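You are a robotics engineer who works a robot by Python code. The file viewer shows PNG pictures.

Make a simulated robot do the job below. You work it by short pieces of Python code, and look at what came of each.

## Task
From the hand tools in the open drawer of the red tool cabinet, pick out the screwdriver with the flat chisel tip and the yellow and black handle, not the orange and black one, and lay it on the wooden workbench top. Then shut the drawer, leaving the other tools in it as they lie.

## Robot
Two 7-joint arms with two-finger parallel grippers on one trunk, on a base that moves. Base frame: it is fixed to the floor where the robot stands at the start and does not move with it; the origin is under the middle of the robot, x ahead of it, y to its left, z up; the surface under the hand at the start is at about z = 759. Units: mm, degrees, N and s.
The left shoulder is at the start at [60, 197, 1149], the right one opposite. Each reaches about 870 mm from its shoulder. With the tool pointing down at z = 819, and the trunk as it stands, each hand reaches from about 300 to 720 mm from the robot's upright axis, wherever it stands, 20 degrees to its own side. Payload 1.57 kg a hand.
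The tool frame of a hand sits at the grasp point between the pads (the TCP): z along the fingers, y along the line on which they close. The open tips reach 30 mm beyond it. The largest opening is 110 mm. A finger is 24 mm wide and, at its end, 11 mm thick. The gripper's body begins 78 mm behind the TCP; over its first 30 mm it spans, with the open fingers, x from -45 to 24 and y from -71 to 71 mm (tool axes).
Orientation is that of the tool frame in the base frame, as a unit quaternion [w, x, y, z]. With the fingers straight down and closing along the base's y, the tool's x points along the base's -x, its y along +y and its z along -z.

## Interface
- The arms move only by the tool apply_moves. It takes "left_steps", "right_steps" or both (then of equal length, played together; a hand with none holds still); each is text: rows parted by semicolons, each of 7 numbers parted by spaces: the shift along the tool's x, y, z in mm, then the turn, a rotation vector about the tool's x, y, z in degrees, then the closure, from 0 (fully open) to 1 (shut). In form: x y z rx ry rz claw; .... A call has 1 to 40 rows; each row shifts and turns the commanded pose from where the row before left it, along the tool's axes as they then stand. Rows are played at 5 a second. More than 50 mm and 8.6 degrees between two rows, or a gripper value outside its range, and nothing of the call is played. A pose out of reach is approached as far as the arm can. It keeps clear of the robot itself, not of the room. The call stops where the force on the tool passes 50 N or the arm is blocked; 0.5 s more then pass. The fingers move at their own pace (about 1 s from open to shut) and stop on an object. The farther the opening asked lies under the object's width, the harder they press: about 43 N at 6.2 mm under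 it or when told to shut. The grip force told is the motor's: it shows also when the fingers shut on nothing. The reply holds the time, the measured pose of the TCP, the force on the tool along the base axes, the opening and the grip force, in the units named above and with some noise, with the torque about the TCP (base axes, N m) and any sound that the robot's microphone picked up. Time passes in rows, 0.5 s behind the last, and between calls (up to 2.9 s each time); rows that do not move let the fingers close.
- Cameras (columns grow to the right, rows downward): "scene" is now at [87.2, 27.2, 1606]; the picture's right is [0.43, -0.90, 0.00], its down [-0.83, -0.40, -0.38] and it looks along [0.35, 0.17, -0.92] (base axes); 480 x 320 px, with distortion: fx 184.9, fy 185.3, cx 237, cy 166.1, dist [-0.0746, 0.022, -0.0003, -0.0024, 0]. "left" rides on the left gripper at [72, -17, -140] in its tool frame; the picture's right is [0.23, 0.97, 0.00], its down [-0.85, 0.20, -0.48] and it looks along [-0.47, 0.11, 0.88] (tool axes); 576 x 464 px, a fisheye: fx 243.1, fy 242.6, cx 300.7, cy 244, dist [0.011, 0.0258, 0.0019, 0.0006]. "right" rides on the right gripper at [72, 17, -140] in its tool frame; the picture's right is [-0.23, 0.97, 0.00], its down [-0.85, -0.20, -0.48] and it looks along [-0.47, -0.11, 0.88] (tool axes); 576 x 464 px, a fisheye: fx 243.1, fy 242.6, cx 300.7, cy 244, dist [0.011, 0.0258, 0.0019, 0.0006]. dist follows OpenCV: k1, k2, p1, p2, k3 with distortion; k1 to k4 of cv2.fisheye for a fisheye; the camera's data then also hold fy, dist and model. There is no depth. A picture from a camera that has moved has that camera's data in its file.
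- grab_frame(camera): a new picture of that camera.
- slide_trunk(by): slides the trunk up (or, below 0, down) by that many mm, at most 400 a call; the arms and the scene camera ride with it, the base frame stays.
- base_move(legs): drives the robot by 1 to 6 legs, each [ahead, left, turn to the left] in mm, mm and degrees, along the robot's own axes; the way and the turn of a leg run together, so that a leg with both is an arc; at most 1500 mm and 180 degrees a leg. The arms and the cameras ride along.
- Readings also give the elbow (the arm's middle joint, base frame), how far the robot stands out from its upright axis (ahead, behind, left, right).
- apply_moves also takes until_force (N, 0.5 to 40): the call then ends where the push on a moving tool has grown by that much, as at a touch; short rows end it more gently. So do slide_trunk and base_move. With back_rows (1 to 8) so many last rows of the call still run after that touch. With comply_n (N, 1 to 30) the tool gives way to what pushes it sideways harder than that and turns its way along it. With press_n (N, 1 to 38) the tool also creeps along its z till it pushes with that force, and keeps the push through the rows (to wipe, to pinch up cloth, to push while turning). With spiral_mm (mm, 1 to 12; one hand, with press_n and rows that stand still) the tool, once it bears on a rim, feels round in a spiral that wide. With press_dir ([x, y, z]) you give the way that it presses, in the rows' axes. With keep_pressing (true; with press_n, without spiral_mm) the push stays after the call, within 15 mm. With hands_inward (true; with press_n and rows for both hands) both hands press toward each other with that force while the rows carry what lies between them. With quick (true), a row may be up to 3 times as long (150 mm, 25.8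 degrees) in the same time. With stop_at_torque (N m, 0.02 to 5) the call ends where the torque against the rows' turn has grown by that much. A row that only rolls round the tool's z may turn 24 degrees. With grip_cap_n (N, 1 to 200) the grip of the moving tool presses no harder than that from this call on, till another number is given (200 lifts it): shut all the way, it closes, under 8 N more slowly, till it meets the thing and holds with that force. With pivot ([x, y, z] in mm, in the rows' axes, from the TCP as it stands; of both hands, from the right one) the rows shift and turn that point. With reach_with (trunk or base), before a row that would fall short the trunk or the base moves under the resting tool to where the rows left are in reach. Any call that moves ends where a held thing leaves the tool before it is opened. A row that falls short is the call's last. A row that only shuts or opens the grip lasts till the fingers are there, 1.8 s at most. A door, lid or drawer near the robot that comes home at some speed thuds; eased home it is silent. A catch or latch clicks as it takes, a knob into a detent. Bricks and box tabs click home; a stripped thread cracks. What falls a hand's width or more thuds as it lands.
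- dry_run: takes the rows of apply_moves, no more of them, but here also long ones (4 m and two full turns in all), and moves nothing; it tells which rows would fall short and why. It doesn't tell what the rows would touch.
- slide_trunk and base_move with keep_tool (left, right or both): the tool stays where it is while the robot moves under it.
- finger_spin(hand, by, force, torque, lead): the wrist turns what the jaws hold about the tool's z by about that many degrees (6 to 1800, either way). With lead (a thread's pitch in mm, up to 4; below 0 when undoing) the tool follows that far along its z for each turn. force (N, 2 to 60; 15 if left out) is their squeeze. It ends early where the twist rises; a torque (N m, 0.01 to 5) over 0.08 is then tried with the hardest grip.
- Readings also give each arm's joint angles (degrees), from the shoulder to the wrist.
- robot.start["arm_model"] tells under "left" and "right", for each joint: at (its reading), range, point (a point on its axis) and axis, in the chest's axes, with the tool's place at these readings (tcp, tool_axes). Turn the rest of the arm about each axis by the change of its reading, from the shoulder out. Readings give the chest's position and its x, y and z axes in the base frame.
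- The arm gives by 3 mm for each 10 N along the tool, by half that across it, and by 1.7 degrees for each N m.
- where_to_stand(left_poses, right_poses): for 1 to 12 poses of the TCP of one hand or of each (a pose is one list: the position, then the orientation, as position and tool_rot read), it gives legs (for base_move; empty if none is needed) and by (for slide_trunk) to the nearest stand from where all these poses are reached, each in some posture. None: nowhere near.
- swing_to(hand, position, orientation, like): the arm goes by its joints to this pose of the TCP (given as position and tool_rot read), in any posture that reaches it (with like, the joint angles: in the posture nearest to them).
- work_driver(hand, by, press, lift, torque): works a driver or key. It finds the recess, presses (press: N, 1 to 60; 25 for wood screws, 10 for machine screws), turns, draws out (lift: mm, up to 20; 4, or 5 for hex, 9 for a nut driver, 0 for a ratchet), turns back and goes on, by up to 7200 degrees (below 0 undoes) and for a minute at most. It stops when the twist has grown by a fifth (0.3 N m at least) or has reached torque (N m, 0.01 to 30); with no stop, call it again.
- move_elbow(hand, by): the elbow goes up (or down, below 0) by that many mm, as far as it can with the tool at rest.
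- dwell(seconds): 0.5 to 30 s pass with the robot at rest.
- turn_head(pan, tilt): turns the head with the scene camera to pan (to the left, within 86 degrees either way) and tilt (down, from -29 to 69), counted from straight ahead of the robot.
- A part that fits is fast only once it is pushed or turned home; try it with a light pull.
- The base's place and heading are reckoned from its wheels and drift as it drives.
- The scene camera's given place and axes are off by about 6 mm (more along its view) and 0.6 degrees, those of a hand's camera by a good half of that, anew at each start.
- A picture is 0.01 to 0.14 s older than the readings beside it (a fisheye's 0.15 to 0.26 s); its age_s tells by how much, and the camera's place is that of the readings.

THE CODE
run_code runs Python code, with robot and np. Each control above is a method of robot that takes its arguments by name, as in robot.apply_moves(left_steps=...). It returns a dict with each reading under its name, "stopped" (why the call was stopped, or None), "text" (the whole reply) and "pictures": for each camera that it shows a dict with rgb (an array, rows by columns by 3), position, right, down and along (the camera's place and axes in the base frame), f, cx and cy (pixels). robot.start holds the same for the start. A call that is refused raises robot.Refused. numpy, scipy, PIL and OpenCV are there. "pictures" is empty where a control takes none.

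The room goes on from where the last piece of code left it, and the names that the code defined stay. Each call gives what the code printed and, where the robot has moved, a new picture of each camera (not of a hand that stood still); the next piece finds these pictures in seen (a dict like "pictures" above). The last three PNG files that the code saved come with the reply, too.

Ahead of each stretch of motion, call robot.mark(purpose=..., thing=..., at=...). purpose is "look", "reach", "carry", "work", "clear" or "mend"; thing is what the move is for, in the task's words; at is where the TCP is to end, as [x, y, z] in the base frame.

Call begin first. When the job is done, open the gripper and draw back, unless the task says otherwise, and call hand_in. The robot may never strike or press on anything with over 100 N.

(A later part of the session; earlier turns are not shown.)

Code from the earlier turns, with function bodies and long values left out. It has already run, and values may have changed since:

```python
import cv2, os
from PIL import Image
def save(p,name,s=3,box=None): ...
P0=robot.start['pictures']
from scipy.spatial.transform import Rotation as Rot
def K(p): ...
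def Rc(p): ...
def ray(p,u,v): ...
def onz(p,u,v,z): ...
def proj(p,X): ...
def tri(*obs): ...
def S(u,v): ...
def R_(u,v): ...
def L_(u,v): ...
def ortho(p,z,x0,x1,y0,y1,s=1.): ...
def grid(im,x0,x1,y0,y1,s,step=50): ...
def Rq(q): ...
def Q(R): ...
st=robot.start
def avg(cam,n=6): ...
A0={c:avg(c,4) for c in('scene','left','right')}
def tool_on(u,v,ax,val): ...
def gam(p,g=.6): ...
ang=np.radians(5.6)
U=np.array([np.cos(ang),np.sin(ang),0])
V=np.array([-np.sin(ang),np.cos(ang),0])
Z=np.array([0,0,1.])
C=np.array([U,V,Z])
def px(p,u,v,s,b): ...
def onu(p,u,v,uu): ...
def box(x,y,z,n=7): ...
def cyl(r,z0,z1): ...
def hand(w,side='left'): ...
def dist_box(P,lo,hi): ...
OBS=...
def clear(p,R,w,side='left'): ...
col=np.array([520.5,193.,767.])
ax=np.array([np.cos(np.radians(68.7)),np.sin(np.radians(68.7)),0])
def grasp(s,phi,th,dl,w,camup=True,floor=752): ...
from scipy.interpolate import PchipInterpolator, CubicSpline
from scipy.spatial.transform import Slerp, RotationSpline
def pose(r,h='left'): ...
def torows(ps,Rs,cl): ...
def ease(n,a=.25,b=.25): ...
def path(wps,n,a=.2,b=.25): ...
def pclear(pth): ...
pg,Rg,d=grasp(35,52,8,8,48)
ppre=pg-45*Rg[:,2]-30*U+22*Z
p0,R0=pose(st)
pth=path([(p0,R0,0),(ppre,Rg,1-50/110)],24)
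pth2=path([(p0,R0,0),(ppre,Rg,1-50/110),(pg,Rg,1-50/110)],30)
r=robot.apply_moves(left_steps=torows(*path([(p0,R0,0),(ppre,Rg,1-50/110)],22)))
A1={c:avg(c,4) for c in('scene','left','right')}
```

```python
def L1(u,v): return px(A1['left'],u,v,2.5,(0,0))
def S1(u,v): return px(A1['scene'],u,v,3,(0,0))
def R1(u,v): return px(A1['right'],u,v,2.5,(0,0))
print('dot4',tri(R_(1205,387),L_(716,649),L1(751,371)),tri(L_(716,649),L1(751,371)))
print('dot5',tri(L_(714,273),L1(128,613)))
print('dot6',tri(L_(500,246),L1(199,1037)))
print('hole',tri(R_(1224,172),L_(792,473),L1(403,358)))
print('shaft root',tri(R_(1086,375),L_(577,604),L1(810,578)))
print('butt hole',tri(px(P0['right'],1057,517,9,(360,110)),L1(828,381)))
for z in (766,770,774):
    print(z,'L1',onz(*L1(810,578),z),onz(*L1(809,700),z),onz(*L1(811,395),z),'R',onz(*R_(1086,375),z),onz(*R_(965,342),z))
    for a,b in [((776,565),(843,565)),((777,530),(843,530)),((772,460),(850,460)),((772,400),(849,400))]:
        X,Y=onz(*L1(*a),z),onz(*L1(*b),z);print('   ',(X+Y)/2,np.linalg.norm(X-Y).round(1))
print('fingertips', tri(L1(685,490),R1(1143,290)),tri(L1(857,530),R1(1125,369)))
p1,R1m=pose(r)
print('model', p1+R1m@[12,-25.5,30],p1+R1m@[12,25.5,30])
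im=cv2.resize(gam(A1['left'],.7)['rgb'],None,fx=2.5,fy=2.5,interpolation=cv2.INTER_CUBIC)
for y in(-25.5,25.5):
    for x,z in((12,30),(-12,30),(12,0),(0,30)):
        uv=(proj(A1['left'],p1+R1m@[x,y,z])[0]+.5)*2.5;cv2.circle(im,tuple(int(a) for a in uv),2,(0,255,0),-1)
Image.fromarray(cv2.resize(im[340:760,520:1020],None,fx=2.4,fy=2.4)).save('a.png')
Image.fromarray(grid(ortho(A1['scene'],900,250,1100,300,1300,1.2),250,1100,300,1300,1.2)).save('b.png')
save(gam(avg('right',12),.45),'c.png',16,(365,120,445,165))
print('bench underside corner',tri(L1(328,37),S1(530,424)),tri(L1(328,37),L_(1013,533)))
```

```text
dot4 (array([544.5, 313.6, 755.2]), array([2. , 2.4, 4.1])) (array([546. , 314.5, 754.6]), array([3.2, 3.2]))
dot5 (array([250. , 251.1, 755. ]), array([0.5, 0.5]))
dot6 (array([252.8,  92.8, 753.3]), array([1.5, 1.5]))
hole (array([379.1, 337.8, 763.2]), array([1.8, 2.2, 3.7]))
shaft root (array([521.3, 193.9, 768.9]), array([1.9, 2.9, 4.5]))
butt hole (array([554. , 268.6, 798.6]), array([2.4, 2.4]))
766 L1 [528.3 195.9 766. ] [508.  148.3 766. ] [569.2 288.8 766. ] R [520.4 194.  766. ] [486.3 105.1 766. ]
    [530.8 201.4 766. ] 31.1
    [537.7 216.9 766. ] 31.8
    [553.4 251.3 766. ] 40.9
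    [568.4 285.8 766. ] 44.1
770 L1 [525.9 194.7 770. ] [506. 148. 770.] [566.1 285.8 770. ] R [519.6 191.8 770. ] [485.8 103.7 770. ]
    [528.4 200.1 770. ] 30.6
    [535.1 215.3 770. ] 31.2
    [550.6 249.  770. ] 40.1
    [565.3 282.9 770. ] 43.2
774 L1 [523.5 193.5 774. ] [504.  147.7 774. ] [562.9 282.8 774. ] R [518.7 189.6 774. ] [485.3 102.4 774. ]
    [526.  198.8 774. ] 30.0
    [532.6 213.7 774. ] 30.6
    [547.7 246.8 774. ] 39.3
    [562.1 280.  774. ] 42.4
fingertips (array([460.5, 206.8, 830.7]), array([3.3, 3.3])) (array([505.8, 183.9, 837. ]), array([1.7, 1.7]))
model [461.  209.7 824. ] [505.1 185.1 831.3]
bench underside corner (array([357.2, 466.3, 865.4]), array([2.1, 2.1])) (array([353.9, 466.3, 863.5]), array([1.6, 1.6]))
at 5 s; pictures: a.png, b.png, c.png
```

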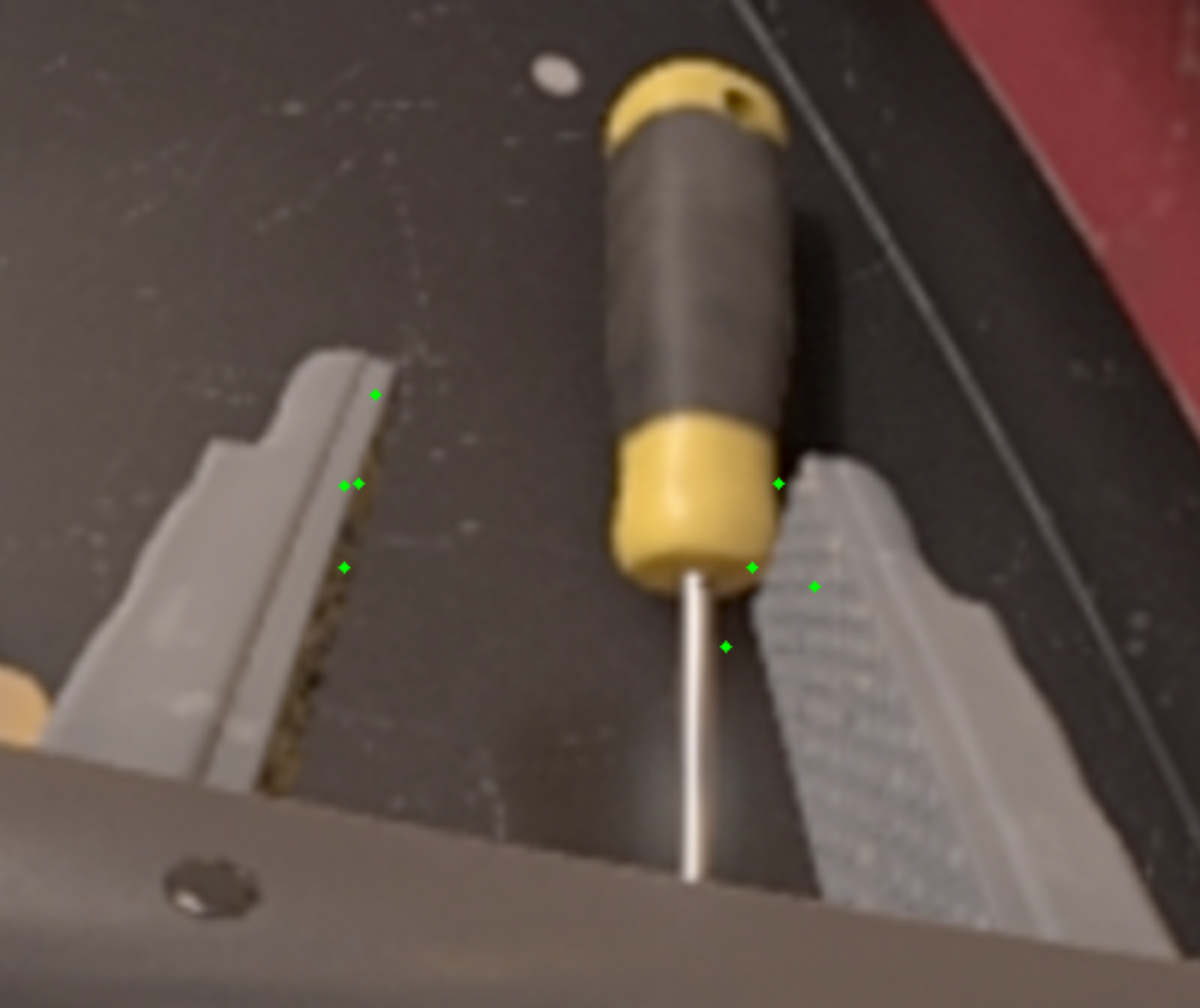

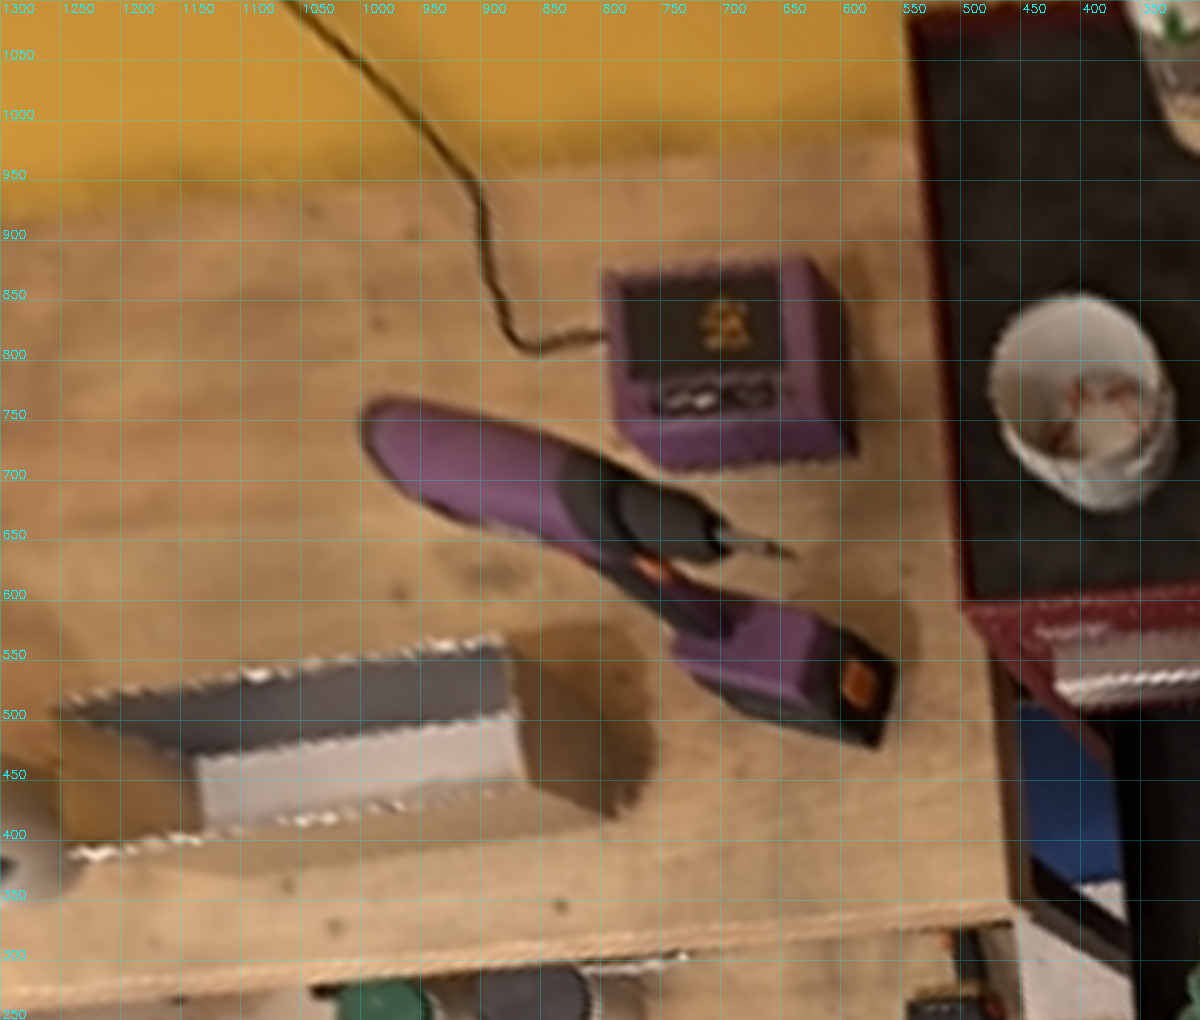

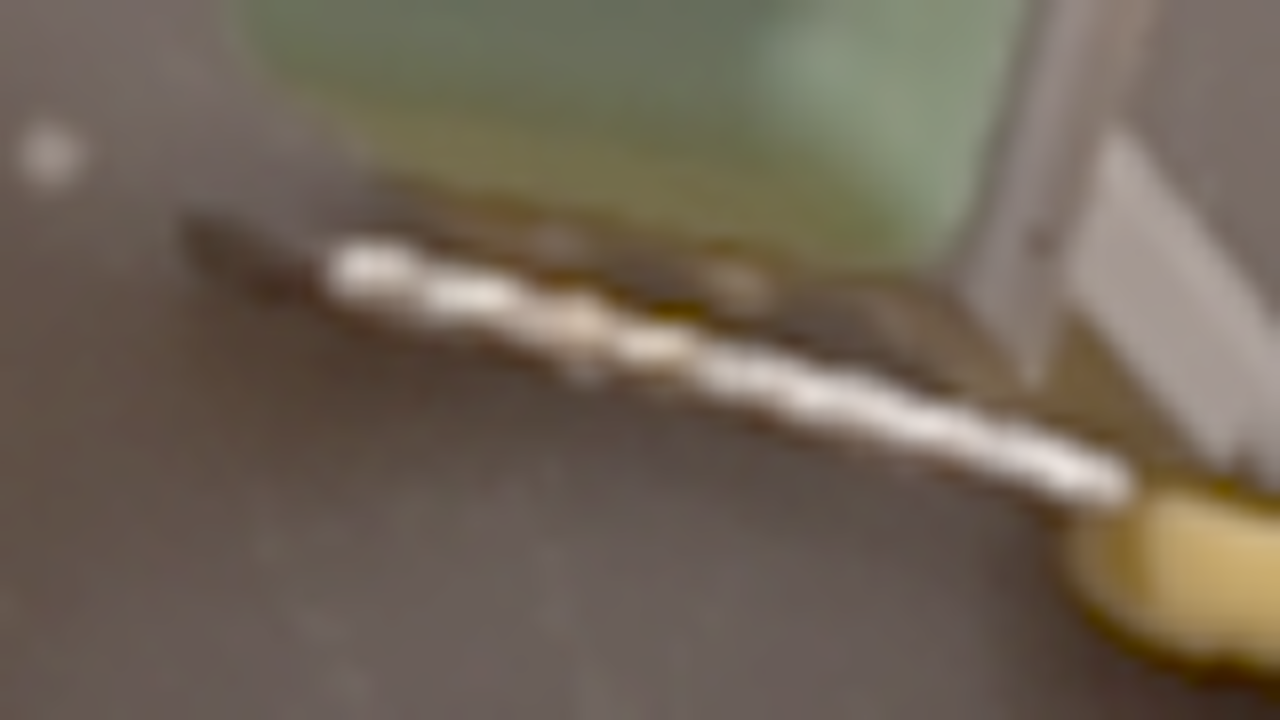

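```python
from scipy.optimize import least_squares
def cor(p,e):
    q=dict(p);M=Rc(p);q['position']=np.array(p['position'])+M@e[:3];M2=M@Rot.from_rotvec(np.radians(e[3:])).as_matrix()
    q['right'],q['down'],q['along']=M2.T;return q
def refine(o,rad=4):
    p,u,v=o;g=p['rgb'].astype(float).mean(2)
    for _ in range(2):
        iu,iv=int(round(u)),int(round(v));w=g[iv-rad:iv+rad+1,iu-rad:iu+rad+1]
        bg=np.median(np.r_[w[0],w[-1],w[:,0],w[:,-1]]);w=np.clip(w-bg-.25*(w.max()-bg),0,None)
        yy,xx=np.mgrid[-rad:rad+1,-rad:rad+1];u=iu+(w*xx).sum()/w.sum();v=iv+(w*yy).sum()/w.sum()
    return p,u,v
s_=lambda u,v:('s',)+refine(S(u,v),3);r_=lambda u,v:('r',)+refine(R_(u,v),6);l_=lambda u,v:('l',)+refine(L_(u,v),5);l1=lambda u,v:('l',)+refine(L1(u,v),8)
dots=[[s_(749,531),r_(929,189),l_(492,417)],[s_(805,581),r_(743,163),l_(371,353)],[s_(918,550),r_(575,399),l_(244,474)],
 [s_(678,407),l_(716,649),l1(751,371),('r',)+R_(1205,387)],[s_(631,566),l_(714,273),l1(128,613)],[r_(869,10),l_(500,246),l1(199,1037)][1:] if False else [('r',)+R_(869,10),l_(500,246),l1(199,1037)],
 [s_(830,504),r_(806,362),l_(379,516)],[s_(863,470),r_(790,485),l_(358,592)],[r_(765,38),l_(416,250)],[s_(759,490),r_(968,294)],[r_(919,323),l_(458,518)]]
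others=[[('s',)+S(623,476),('r',)+R_(1224,172),('l',)+L_(792,473),('l',)+L1(403,358)],[('r',)+R_(1086,375),('l',)+L_(577,604),('l',)+L1(811,580)]]
pr,Rr=pose(st,'right')
X0=np.array([tri(*[o[1:] for o in d])[0] for d in dots+others])
def res(x):
    E=dict(s=x[0:6],l=x[6:12],r=x[12:18]);zf=x[18];sx,sz,sy1,sy2,fx,fz=x[19:25];X=x[25:].reshape(-1,3);o=[]
    o+=list(E['s']/[5,5,8,.5,.5,.5])+list(E['l']/[3,3,4,.3,.3,.3])+list(E['r']/[3,3,4,.3,.3,.3])+[(fx-11)/1.5,(fz-30)/1.]
    def add(c,p,u,v,P,s): o.extend((proj(cor(p,E[c]),P)[0]-[u,v])/s)
    for i,d in enumerate(dots+others):
        for ob in d: add(*ob,X[i],.6 if i<len(dots) else 1.)
        if i<len(dots): o.append((X[i,2]-zf)/.3)
    for y,a,b in zip((-sy2,-sy1,sy1,sy2),((439,670),(608,709),(1006,775),(1121,788)),((398,791),(516,780),(911,716),(1076,678))):
        add('l',*L_(*a),P0['left']['position']+R0@(np.array([sx,y,sz])-[72,-17,-140]),1.5);add('r',*R_(*b),P0['right']['position']+Rr@(np.array([sx,y,sz])-[72,17,-140]),1.5)
    for y,a in((-25.5,(685,490)),(25.5,(857,530))): add('l',*L1(*a),p1+R1m@[fx,y,fz],1)
    for y,a in((-55,(583,468)),(55,(947,555))): add('l',*L_(*a),p0+R0@[fx,y,fz],1)
    for y,a in((-55,(568,556)),(55,(925,477))): add('r',*R_(*a),pr+Rr@[fx,y,fz],1)
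    return np.array(o)
sol=least_squares(res,np.r_[np.zeros(18),755,20,-85,20,43,12,30,X0.ravel()],loss='soft_l1');x=sol.x
E=dict(scene=x[0:6],left=x[6:12],right=x[12:18])
with np.printoptions(precision=2): print(E,x[18:25],x[25:].reshape(-1,3)[-2:],np.sqrt(np.mean(sol.fun**2)),sol.fun[-28:])
print(R1m.T@(A1['left']['position']-p1),Rr.T@(P0['right']['position']-pr))
cL=cor(A1['left'],E['left']);cR=cor(P0['right'],E['right']);cL0=cor(P0['left'],E['left'])
for z in (768,772,776):
    for a,b in [((776,565),(843,565)),((777,530),(843,530)),((774,495),(847,495)),((772,460),(850,460)),((772,400),(849,400))]:
        X,Y=onz(cL,*L1(*a)[1:],z),onz(cL,*L1(*b)[1:],z);m=(X+Y)/2
        print(z,m,(np.linalg.norm(ray(cL,*L1(*a)[1:])-ray(cL,*L1(*b)[1:]))*np.linalg.norm(m-cL['position'])).round(1))
    print(' R',onz(cR,*R_(1102,382)[1:],z),onz(cR,*R_(1192,412)[1:],z),onz(cR,*R_(940,336)[1:],z-10),'L0',onz(cL0,*L_(591,614)[1:],z),onz(cL0,*L_(678,665)[1:],z))
```

```text
{'scene': array([ 0.29, -0.66,  1.53, -0.02, -0.03,  0.01]), 'left': array([-1.53,  2.97,  3.12,  0.23, -0.41, -0.07]), 'right': array([0.06, 1.76, 2.04, 0.19, 0.18, 0.06])} [757.17  24.5  -86.36  24.54  44.83  12.43  29.42] [[379.63 332.52 768.07]
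 [520.02 191.72 771.82]] 1.1065212577840526 [ 0.13 -0.46  0.21  0.87 -0.14 -0.39  0.28  0.39 -0.1   0.13 -0.01 -0.13
  0.52  0.27 -0.28 -0.26  0.03  1.38 -0.67  0.58  0.51  0.58 -0.89 -1.82
 -1.06 -0.29 -1.21 -0.4 ]
[  72.   -16.5 -138.7] [  71.3   17.3 -139.4]
768 [524.8 199.3 768. ] 27.1
768 [531.4 214.4 768. ] 27.5
768 [538.6 230.5 768. ] 31.4
768 [546.5 247.8 768. ] 34.8
768 [560.9 281.4 768. ] 36.9
 R [527.8 206.8 768. ] [559.2 289.5 768. ] [482.   91.6 758. ] L0 [527.4 203.  768. ] [558.9 281.  768. ]
772 [522.3 198.  772. ] 26.6
772 [528.8 212.8 772. ] 27.0
772 [535.9 228.5 772. ] 30.8
772 [543.6 245.5 772. ] 34.2
772 [557.8 278.5 772. ] 36.2
 R [526.9 204.4 772. ] [558.1 286.3 772. ] [481.6  90.5 762. ] L0 [525.  203.8 772. ] [556.2 281.  772. ]
776 [519.9 196.6 776. ] 26.1
776 [526.3 211.1 776. ] 26.4
776 [533.2 226.6 776. ] 30.2
776 [540.8 243.2 776. ] 33.5
776 [554.7 275.5 776. ] 35.5
 R [526.  202.1 776. ] [556.9 283.1 776. ] [481.2  89.3 766. ] L0 [522.6 204.5 776. ] [553.5 281.  776. ]
at 5 s; pictures: none, as the robot has not moved
```

```python
col=np.array([520.,191.5,773.5]);ax=np.array([np.cos(np.radians(67.8)),np.sin(np.radians(67.8)),0])
pg,Rg,d=grasp(38,52,8,7,48,floor=758);print(pg,d,clear(pg,Rg,48))
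pm=pg-20*Rg[:,2]+16*Z-2*U
pth=path([(p1,R1m,1-50/110),(pm,Rg,1-50/110),(pg,Rg,1-50/110)],14,.15,.3)
pclear(pth)
assert min(min(clear(p,R,50).values()) for p,R,c in zip(*pth))>12
robot.mark(purpose="reach",thing="screwdriver with the yellow and black handle",at=pg.tolist())
r=robot.apply_moves(left_steps=torows(*pth),until_force=4)
print(r['text'])
A2={c:avg(c,3) for c in('left','right')}
save(gam(A2['left'],.7),'a.png',4,(170,110,450,330));save(gam(A2['right'],.7),'c.png',5,(330,50,560,230))
```

```text
[520.4 207.1 792. ] 9.218656800676959 {'f': np.float64(27.5), 'b': np.float64(15.5), 'w': np.float64(45.9), 'c': np.float64(54.4)}
[466.8 171.  836.6] {'f': 49.7, 'b': 52.9, 'w': 101.5, 'c': 122.8} wrist [354.8  14.5 985. ]
[468.9 171.9 836.6] {'f': 48.2, 'b': 50.7, 'w': 99.4, 'c': 120.7} wrist [356.9  15.4 984.9]
[474.9 174.5 836.1] {'f': 43.4, 'b': 44.5, 'w': 93.1, 'c': 114.6} wrist [362.9  18.  984.4]
[482.8 178.2 834.7] {'f': 35.9, 'b': 36.2, 'w': 84.8, 'c': 106.3} wrist [370.9  21.5 983. ]
[489.9 181.7 832.4] {'f': 29.8, 'b': 28.7, 'w': 77.3, 'c': 98.5} wrist [378.1  25.  980.7]
[496.4 185.2 829.5] {'f': 25.8, 'b': 21.9, 'w': 70.5, 'c': 91.1} wrist [384.6  28.4 977.8]
[502.  188.6 826.2] {'f': 23.5, 'b': 16.0, 'w': 64.6, 'c': 84.4} wrist [390.3  31.7 974.4]
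[506.7 191.9 822.6] {'f': 21.0, 'b': 10.9, 'w': 59.5, 'c': 78.4} wrist [395.1  35.  970.7]
[510.6 195.1 818.7] {'f': 18.3, 'b': 7.1, 'w': 55.4, 'c': 73.2} wrist [399.   38.1 966.9]
[513.9 198.3 813.5] {'f': 18.5, 'b': 7.2, 'w': 51.7, 'c': 68.2} wrist [402.3  41.3 961.6]
[516.8 201.4 806.9] {'f': 20.3, 'b': 9.0, 'w': 48.6, 'c': 63.0} wrist [405.2  44.4 955. ]
[518.7 203.9 800.6] {'f': 23.2, 'b': 11.6, 'w': 46.8, 'c': 59.0} wrist [407.1  46.9 948.8]
[519.8 205.7 795.9] {'f': 24.9, 'b': 13.7, 'w': 46.0, 'c': 56.3} wrist [408.2  48.7 944.1]
[520.3 206.7 793. ] {'f': 26.3, 'b': 15.0, 'w': 45.9, 'c': 54.8} wrist [408.7  49.7 941.2]
[520.4 207.1 792. ] {'f': 26.9, 'b': 15.5, 'w': 45.9, 'c': 54.4} wrist [408.8  50.1 940.2]
Traceback (most recent call last):
  File "code10", line 7, in <module>
    assert min(min(clear(p,R,50).values()) for p,R,c in zip(*pth))>12
           ^^^^^^^^^^^^^^^^^^^^^^^^^^^^^^^^^^^^^^^^^^^^^^^^^^^^^^^^^^
AssertionError
at 5 s; pictures: none, as the robot has not moved
```

```python
pg,Rg,d=grasp(38,56,7,7,48,floor=758);print(pg,d,clear(pg,Rg,48))
pm=pg-30*ax+16*Z-2*U
pth=path([(p1,R1m,1-50/110),(pm,Rg,1-50/110),(pg,Rg,1-50/110)],14,.15,.3)
pclear(pth)
def sd_clear(p,R,w):
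    W=np.r_[box((-12,12),(w/2,w/2+11),(0,30)),box((-12,12),(-w/2-11,-w/2),(0,30))]@R.T+p-col;s=W@ax;rr=np.linalg.norm(W-np.outer(s,ax),axis=1)
    return (rr-np.interp(s,[-6,-2,24,41,59,95],[3.5,13.5,13.5,15.5,17,18])).min()
print([round(sd_clear(p,R,50),1) for p,R,c in zip(*pth)])
assert min(min(clear(p,R,50).values()) for p,R,c in zip(*pth))>12 and min(sd_clear(p,R,50) for p,R,c in zip(*pth))>5
robot.mark(purpose="reach",thing="screwdriver with the yellow and black handle",at=pg.tolist())
r=robot.apply_moves(left_steps=torows(*pth),until_force=4)
print(r['text'])
A2={c:avg(c,3) for c in('left','right')}
save(gam(A2['left'],.7),'a.png',4,(170,110,450,330));save(gam(A2['right'],.7),'c.png',5,(330,50,560,230))
```

```text
[520.3 205.8 790.3] 9.807677924822178 {'f': np.float64(30.4), 'b': np.float64(22.0), 'w': np.float64(49.8), 'c': np.float64(56.2)}
[466.8 171.  836.6] {'f': 49.7, 'b': 52.9, 'w': 101.5, 'c': 122.8} wrist [354.8  14.5 985. ]
[468.7 171.2 835.3] {'f': 49.2, 'b': 51.0, 'w': 99.7, 'c': 120.7} wrist [356.6  14.3 983.2]
[474.1 171.8 831.6] {'f': 45.6, 'b': 45.7, 'w': 94.3, 'c': 114.4} wrist [361.9  13.6 978. ]
[481.3 172.7 826.5] {'f': 40.7, 'b': 38.6, 'w': 87.2, 'c': 106.1} wrist [369.   12.7 970.9]
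[488.  173.7 821.7] {'f': 37.6, 'b': 32.0, 'w': 80.7, 'c': 98.3} wrist [375.6  11.9 964. ]
[494.2 174.8 817. ] {'f': 35.9, 'b': 26.7, 'w': 74.6, 'c': 91.1} wrist [381.7  11.3 957.2]
[499.8 176.  812.5] {'f': 32.6, 'b': 23.3, 'w': 69.1, 'c': 84.6} wrist [387.2  10.7 950.6]
[504.8 177.2 808.3] {'f': 30.6, 'b': 22.5, 'w': 64.3, 'c': 78.7} wrist [392.1  10.2 944.2]
[509.2 179.  804.2] {'f': 30.1, 'b': 22.3, 'w': 60.4, 'c': 73.3} wrist [396.4  11.2 939.1]
[512.9 183.4 800.4] {'f': 29.6, 'b': 21.9, 'w': 56.7, 'c': 68.2} wrist [400.2  15.6 935.2]
[516.  190.1 796.7] {'f': 29.7, 'b': 21.7, 'w': 53.6, 'c': 63.6} wrist [403.3  22.3 931.6]
[518.2 196.7 793.8] {'f': 29.5, 'b': 21.7, 'w': 51.6, 'c': 60.2} wrist [405.4  28.9 928.7]
[519.4 201.7 791.8] {'f': 29.5, 'b': 21.9, 'w': 50.5, 'c': 57.9} wrist [406.7  34.  926.7]
[520.1 204.8 790.7] {'f': 29.7, 'b': 21.9, 'w': 50.0, 'c': 56.6} wrist [407.4  37.  925.5]
[520.3 205.8 790.3] {'f': 29.8, 'b': 22.0, 'w': 49.8, 'c': 56.2} wrist [407.6  38.  925.2]
[np.float64(36.7), np.float64(35.2), np.float64(30.9), np.float64(25.7), np.float64(22.0), np.float64(20.0), np.float64(16.8), np.float64(12.9), np.float64(11.0), np.float64(9.3), np.float64(9.1), np.float64(8.8), np.float64(8.9), np.float64(8.8), np.float64(8.5)]
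t: 9.3
left_position: [522.3, 207.3, 792.3]
left_tool_rot: [-0.19, 0.746, 0.471, 0.431]
left_ft_force: [0.9, 0.0, 0.2]
left_ft_torque: [0.05, -0.02, 0.0]
left_width: 51.1
left_gripper_force: 0.1
left_joint angles: [-25.3, 68.5, -1.0, 103.4, -93.6, 54.5, -1.0]
left_elbow: [333.5, 68.9, 1229.0]
right_position: [509.5, -44.6, 1026.8]
right_tool_rot: [-0.001, 0.0, 1.0, -0.001]
right_ft_force: [-0.1, -0.6, -0.2]
right_ft_torque: [-0.02, -0.03, -0.01]
right_width: 110.0
right_gripper_force: 0.1
right_joint angles: [-21.8, 30.5, -4.1, 90.3, 2.4, 59.3, 17.1]
right_elbow: [237.2, -131.2, 1399.4]
left joints allow a turn about the tool's z of: [140.0, -170.0]
trunk travel left (down, up): [-644.0, 346.0]
robot x, y, heading: [-2.6, -0.4, 0.1]
stands out: [570.0, 289.0, 286.0, 284.0]
chest position: [3.3, 1.8, 1148.1]
chest axes: [[1.0, 0.0, -0.0026], [0.0, 1.0, 0.0], [0.0026, 0.0, 1.0]]
head pan, tilt: [25.5, 67.3]
at 9 s; pictures: scene, left, a.png, c.png
```

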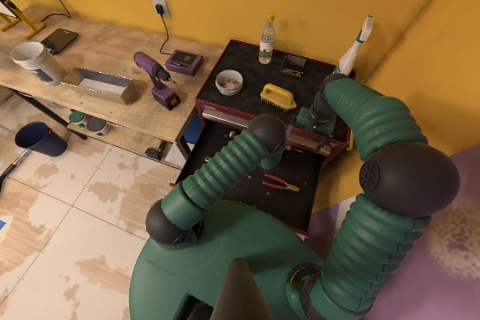

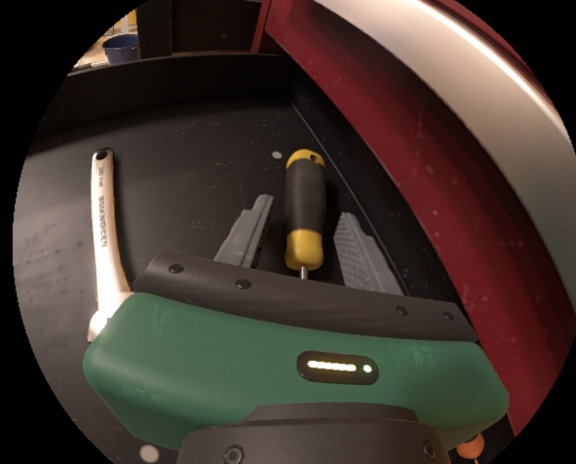

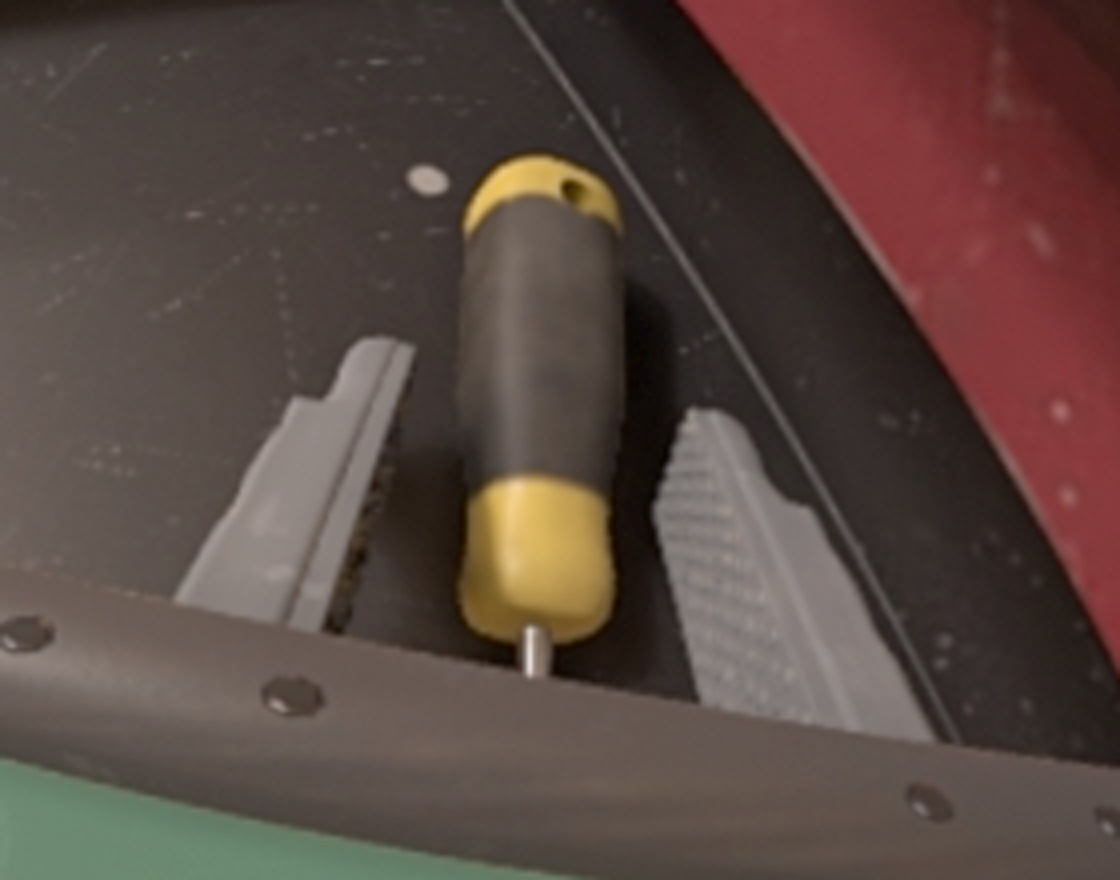

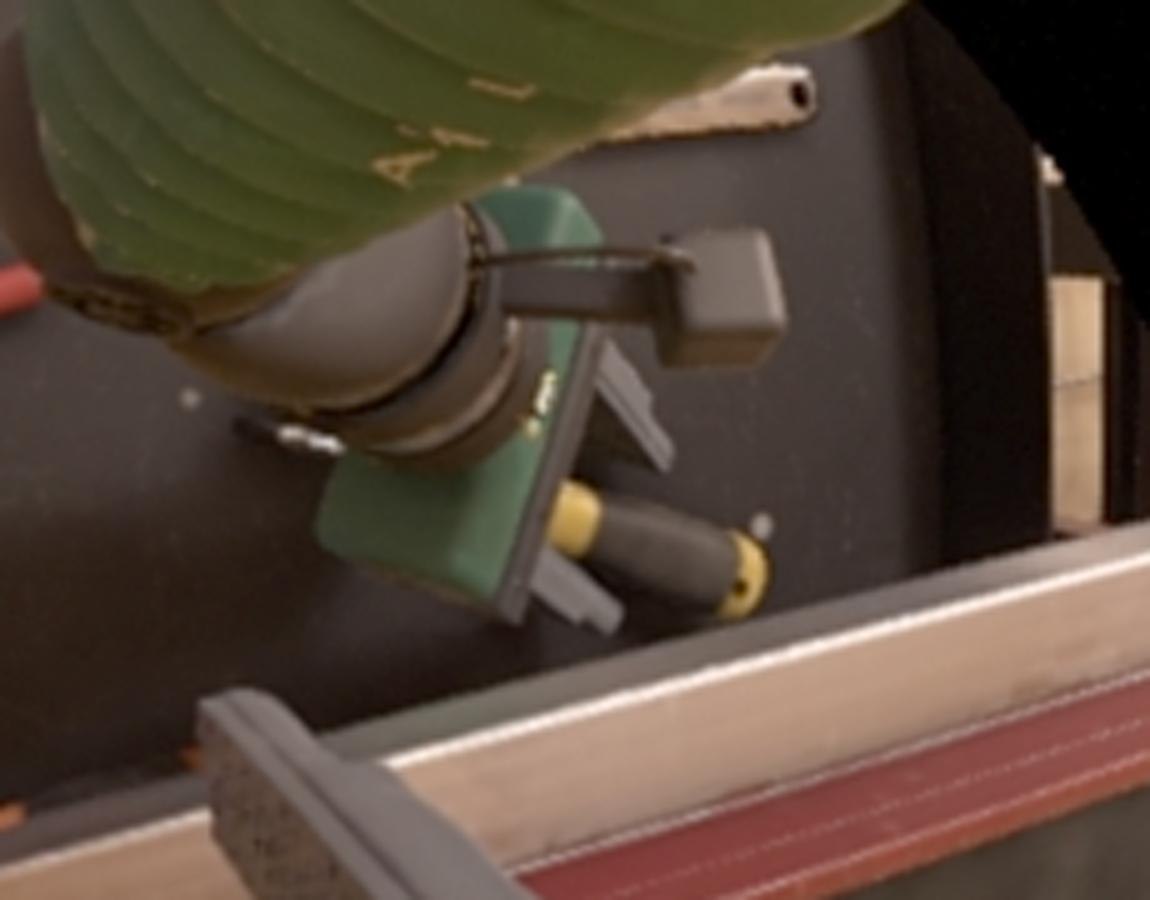

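```python
p2,R2=pose(r);cL2=cor(A2['left'],E['left'])
def L2(u,v): return px(cL2,u,v,4,(170,110))
print('dot',tri(L2(428,180),(cL,)+L1(751,371)[1:],(cR,)+R_(1205,387)[1:],(cL0,)+L_(716,649)[1:]),tri(L2(428,180),(cL,)+L1(751,371)[1:]))
print('root',tri(L2(537,628),(cL,)+L1(811,580)[1:],(cL0,)+L_(577,604)[1:]))
robot.mark(purpose="reach",thing="screwdriver with the yellow and black handle",at=(p2-3*Z).tolist())
r=robot.apply_moves(left_steps=torows([p2,p2-2*Z,p2-3*Z,p2-3*Z,p2-3*Z,p2-3*Z],[R2]*6,[.545,.6,.66,1,1,1]))
print(r['text'])
A3={c:avg(c,3) for c in('left','right')}
save(gam(A3['left'],.7),'a.png',4,(170,110,450,330));save(gam(A3['right'],.7),'c.png',5,(330,50,560,230))
```

```text
dot (array([543.1, 309.9, 758.1]), array([1.4, 0.8, 0.7, 0.9])) (array([551. , 321. , 745.4]), array([0.6, 0.6]))
root (array([520. , 192. , 772.9]), array([2.3, 0.6, 1.8]))
t: 10.7
left_position: [522.4, 207.8, 789.0]
left_tool_rot: [-0.189, 0.746, 0.47, 0.431]
left_ft_force: [1.1, -1.0, 1.3]
left_mean force: [1.18, -0.74, 1.64]
left_ft_torque: [-0.01, -0.04, -0.03]
left_width: 30.0
left_gripper_force: 42.3
left_joint angles: [-25.4, 69.0, -1.1, 103.1, -93.7, 54.5, -0.8]
left_elbow: [331.5, 68.6, 1225.4]
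right_position: [509.5, -44.9, 1026.7]
right_tool_rot: [-0.001, 0.0, 1.0, -0.001]
right_ft_force: [-0.2, -0.5, 0.1]
right_mean force: [-0.2, -0.05, -0.44]
right_ft_torque: [0.01, 0.03, 0.01]
right_width: 110.0
right_gripper_force: 0.1
right_joint angles: [-21.8, 30.5, -4.1, 90.3, 2.4, 59.3, 17.1]
right_elbow: [237.2, -131.2, 1399.4]
left joints allow a turn about the tool's z of: [120.0, -170.0]
trunk travel left (down, up): [-644.0, 346.0]
robot x, y, heading: [-2.6, -0.4, 0.1]
stands out: [561.0, 289.0, 286.0, 285.0]
chest position: [3.4, 1.4, 1148.2]
chest axes: [[1.0, 0.0, -0.0026], [0.0, 1.0, 0.0003], [0.0026, -0.0003, 1.0]]
head pan, tilt: [25.5, 67.3]
at 11 s; pictures: scene, left, a.png, c.png
```

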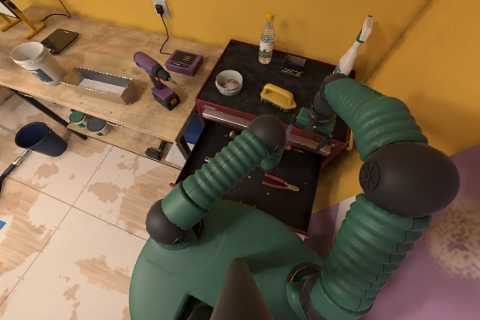

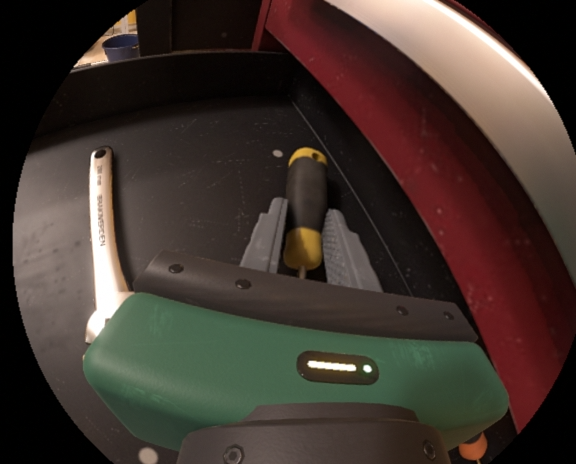

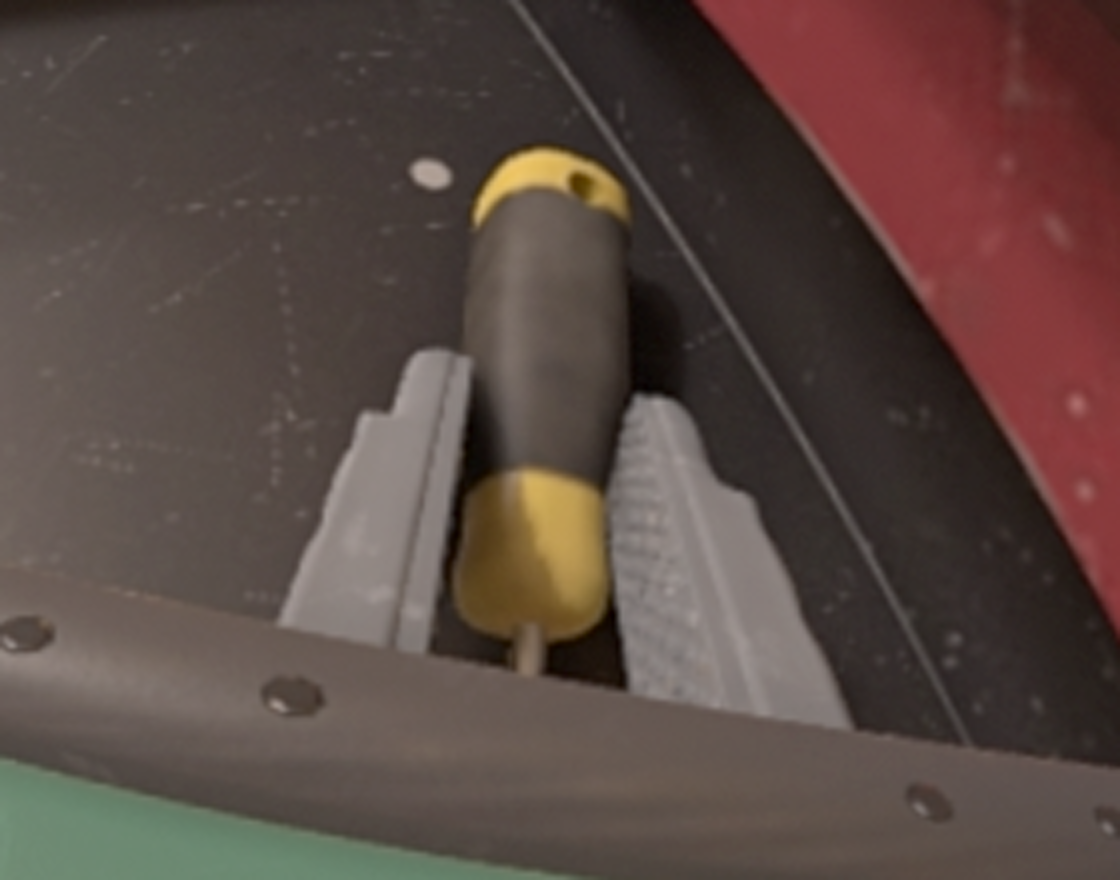

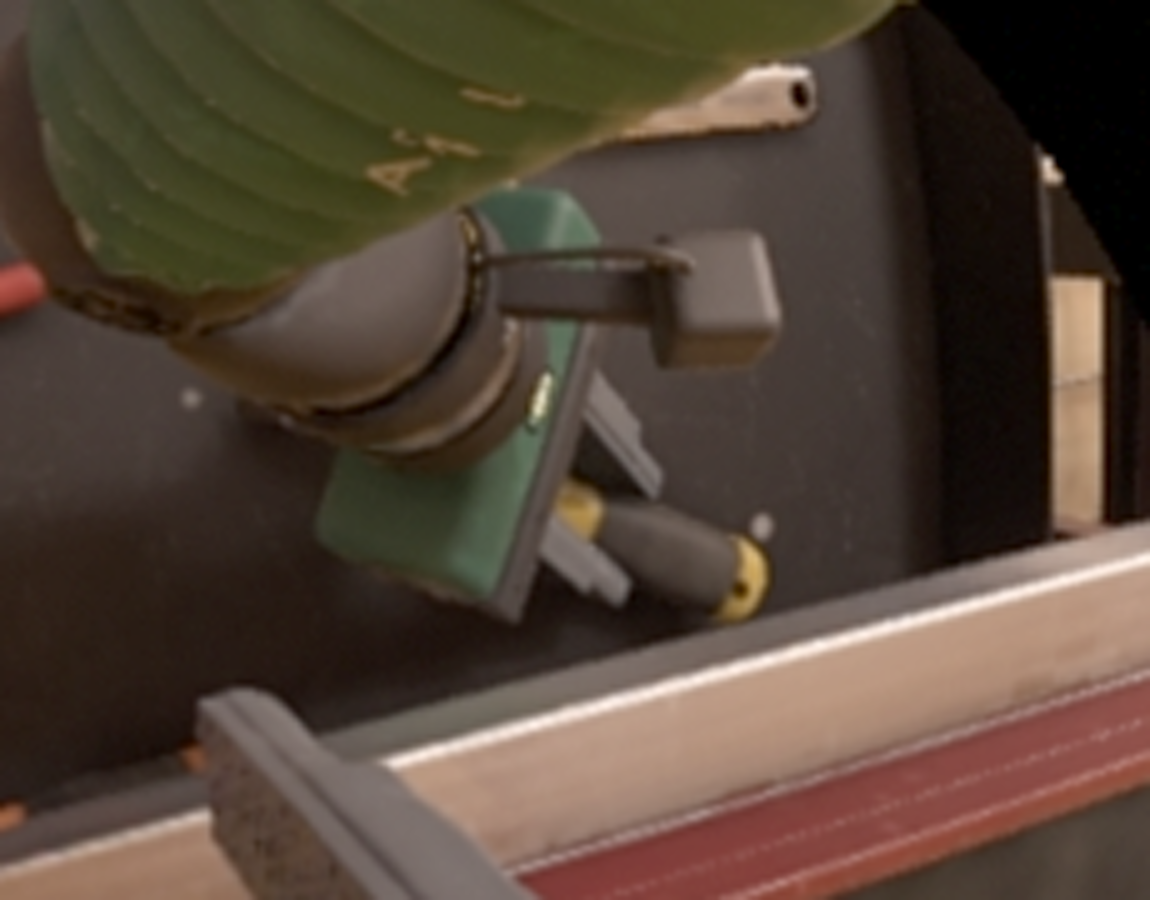

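```python
p3,R3=pose(r)
gc=np.array([535.5,229,773.5]);a3=np.array([np.cos(np.radians(64.5)),np.sin(np.radians(64.5)),0.06]);a3/=np.linalg.norm(a3)
gc_t=R3.T@(gc-p3);a_t=R3.T@a3
n1=np.cross(a_t,[0,1,0]);n1/=np.linalg.norm(n1);n2=np.cross(a_t,n1)
SD=np.array([gc_t+s*a_t+rr*(np.cos(t)*n1+np.sin(t)*n2) for s,rr in((-152,3),(-120,3),(-80,3),(-42,14),(0,16),(30,18),(66,18)) for t in np.linspace(0,6.28,13)])
OBS['face']=((580,-290,830),(1050,385,962))
OBS.update(bench=((393,420,860),(1050,2000,902)),drill=((531,420,900),(660,680,1150)),tray=((485,710,900),(625,1100,990)))
def allclear(p,R,w,sd=True):
    H=np.vstack(list(hand(w).values())+([SD] if sd else []));W=(H@R.T+p)@C.T
    return {k:int(dist_box(W,*o).min()) for k,o in OBS.items() if dist_box(W,*o).min()<70}
def Rz(a): return Rot.from_rotvec([0,0,np.radians(a)]).as_matrix()
Rp=Rz(21)@R3
pp=np.array([474,613,900+15.5])@C-Rp@gc_t
c3=C@p3;print(c3,C@pp)
wps=[(p3,R3,1),(p3-30*U+22*Z,R3,1),(p3-100*U+80*Z+15*V,Rz(4)@R3,1),(np.array([440,270,970])@C,Rz(13)@R3,1),(np.array([455,450,980])@C,Rz(19)@R3,1),(pp+28*Z,Rp,1)]
pth=path(wps,27,.3,.25)
for p,R,c in zip(*pth): print(C@p,allclear(p,R,30),'tip',C@(p+R@(gc_t-152*a_t)))
print(robot.dry_run(left_steps=torows(*pth))['text'])
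```

```text
[540.2 155.8 789. ] [467.  589.1 931. ]
[540.2 155.8 789. ] {'pull': 21, 'face': 27} tip [476.9  45.7 764.4]
[538.7 155.8 790.1] {'pull': 21, 'face': 27} tip [475.4  45.7 765.5]
[534.1 155.8 793.4] {'pull': 22, 'face': 29} tip [470.8  45.7 768.7]
[526.5 155.8 798.8] {'pull': 24, 'face': 25} tip [463.2  45.7 774.2]
[516.  155.8 806.6] {'pull': 26, 'face': 20} tip [452.7  45.7 782. ]
[502.1 156.1 816.8] {'pull': 33, 'face': 22} tip [439.6  45.5 792.2]
[482.  157.9 829.4] {'pull': 51, 'face': 36} tip [421.2  46.4 804.8]
[458.7 162.  844.6] {'pull': 57, 'face': 59} tip [400.   49.4 820. ]
[441.7 168.4 862.6] {'pull': 58} tip [385.4  54.6 838. ]
[440.1 178.2 884.5] {'pull': 51} tip [387.3  62.7 859.9]
[440.1 195.8 911.4] {'pull': 50} tip [391.2  78.6 886.8]
[440.  218.8 938.3] {'pull': 53} tip [395.1 100.  913.7]
[440.  244.5 959.6] {'pull': 59} tip [399.1 124.3 935. ]
[440.  270.1 970. ] {'pull': 65} tip [403.1 148.6 945.4]
[440.8 296.6 973. ] {'pull': 69, 'bench': 55, 'drill': 61} tip [406.  174.4 948.4]
[442.8 325.7 975.5] {'bench': 44, 'drill': 45} tip [410.2 203.  950.9]
[445.7 356.7 977.4] {'bench': 45, 'drill': 41} tip [415.2 233.4 952.8]
[448.9 388.5 978.9] {'bench': 45, 'drill': 40} tip [420.7 264.7 954.3]
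[452.2 420.2 979.7] {'bench': 46, 'drill': 38} tip [426.1 296.  955.1]
[455.1 451.  980. ] {'bench': 46, 'drill': 36} tip [431.1 326.3 955.4]
[457.6 480.9 978.7] {'bench': 44, 'drill': 34} tip [434.6 356.  954. ]
[460.1 509.7 975.3] {'bench': 41, 'drill': 33} tip [438.  384.6 950.7]
[462.2 534.  971.2] {'bench': 37, 'drill': 31} tip [440.9 408.8 946.6]
[463.9 553.8 967.1] {'bench': 33, 'drill': 30, 'tray': 65} tip [443.2 428.6 942.5]
[465.3 569.3 963.7] {'bench': 29, 'drill': 29, 'tray': 50} tip [445.  443.9 939.1]
[466.2 580.3 961.1] {'bench': 27, 'drill': 28, 'tray': 39} tip [446.3 454.9 936.5]
[466.8 586.9 959.5] {'bench': 25, 'drill': 28, 'tray': 32} tip [447.1 461.4 934.9]
[467.  589.1 959. ] {'bench': 25, 'drill': 27, 'tray': 30} tip [447.4 463.6 934.4]
every row is in reach
at 11 s; pictures: scene
```

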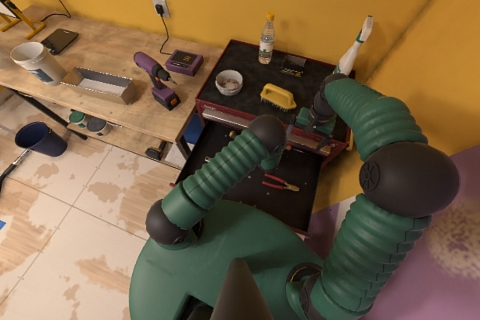

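```python
robot.mark(purpose="carry",thing="screwdriver with the yellow and black handle, to the wooden workbench top",at=pp.tolist())
r=robot.apply_moves(left_steps=torows(*pth))
print(r['text'])
A4={c:avg(c,3) for c in('left','right','scene')}
save(gam(A4['left'],.8),'a.png',2.5);save(A4['scene'],'b.png',6,(60,30,300,210));save(gam(A4['right'],.7),'c.png',2)
```

```text
t: 17.1
left_position: [405.6, 628.5, 962.8]
left_tool_rot: [-0.266, 0.647, 0.598, 0.391]
left_ft_force: [-0.2, -0.3, -1.2]
left_ft_torque: [0.0, 0.03, -0.02]
left_width: 30.0
left_gripper_force: 42.8
left_joint angles: [22.4, 40.5, -18.1, 117.8, -127.8, 32.3, -3.9]
left_elbow: [265.7, 294.8, 1365.7]
right_position: [509.6, -43.9, 1026.7]
right_tool_rot: [-0.001, 0.0, 1.0, -0.001]
right_ft_force: [-0.3, -0.5, -0.2]
right_ft_torque: [-0.03, -0.01, 0.01]
right_width: 110.0
right_gripper_force: 0.0
right_joint angles: [-21.7, 30.4, -4.1, 90.2, 2.4, 59.4, 16.9]
right_elbow: [236.0, -131.3, 1400.4]
left joints allow a turn about the tool's z of: [220.0, -260.0]
trunk travel left (down, up): [-644.0, 346.0]
robot x, y, heading: [-2.6, -0.4, 0.1]
stands out: [559.0, 290.0, 663.0, 282.0]
chest position: [2.8, 2.0, 1149.7]
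chest axes: [[1.0, 0.0, -0.0024], [0.0, 1.0, -0.0017], [0.0024, 0.0017, 1.0]]
head pan, tilt: [25.5, 67.3]
at 17 s; pictures: scene, left, a.png, b.png, c.png
```

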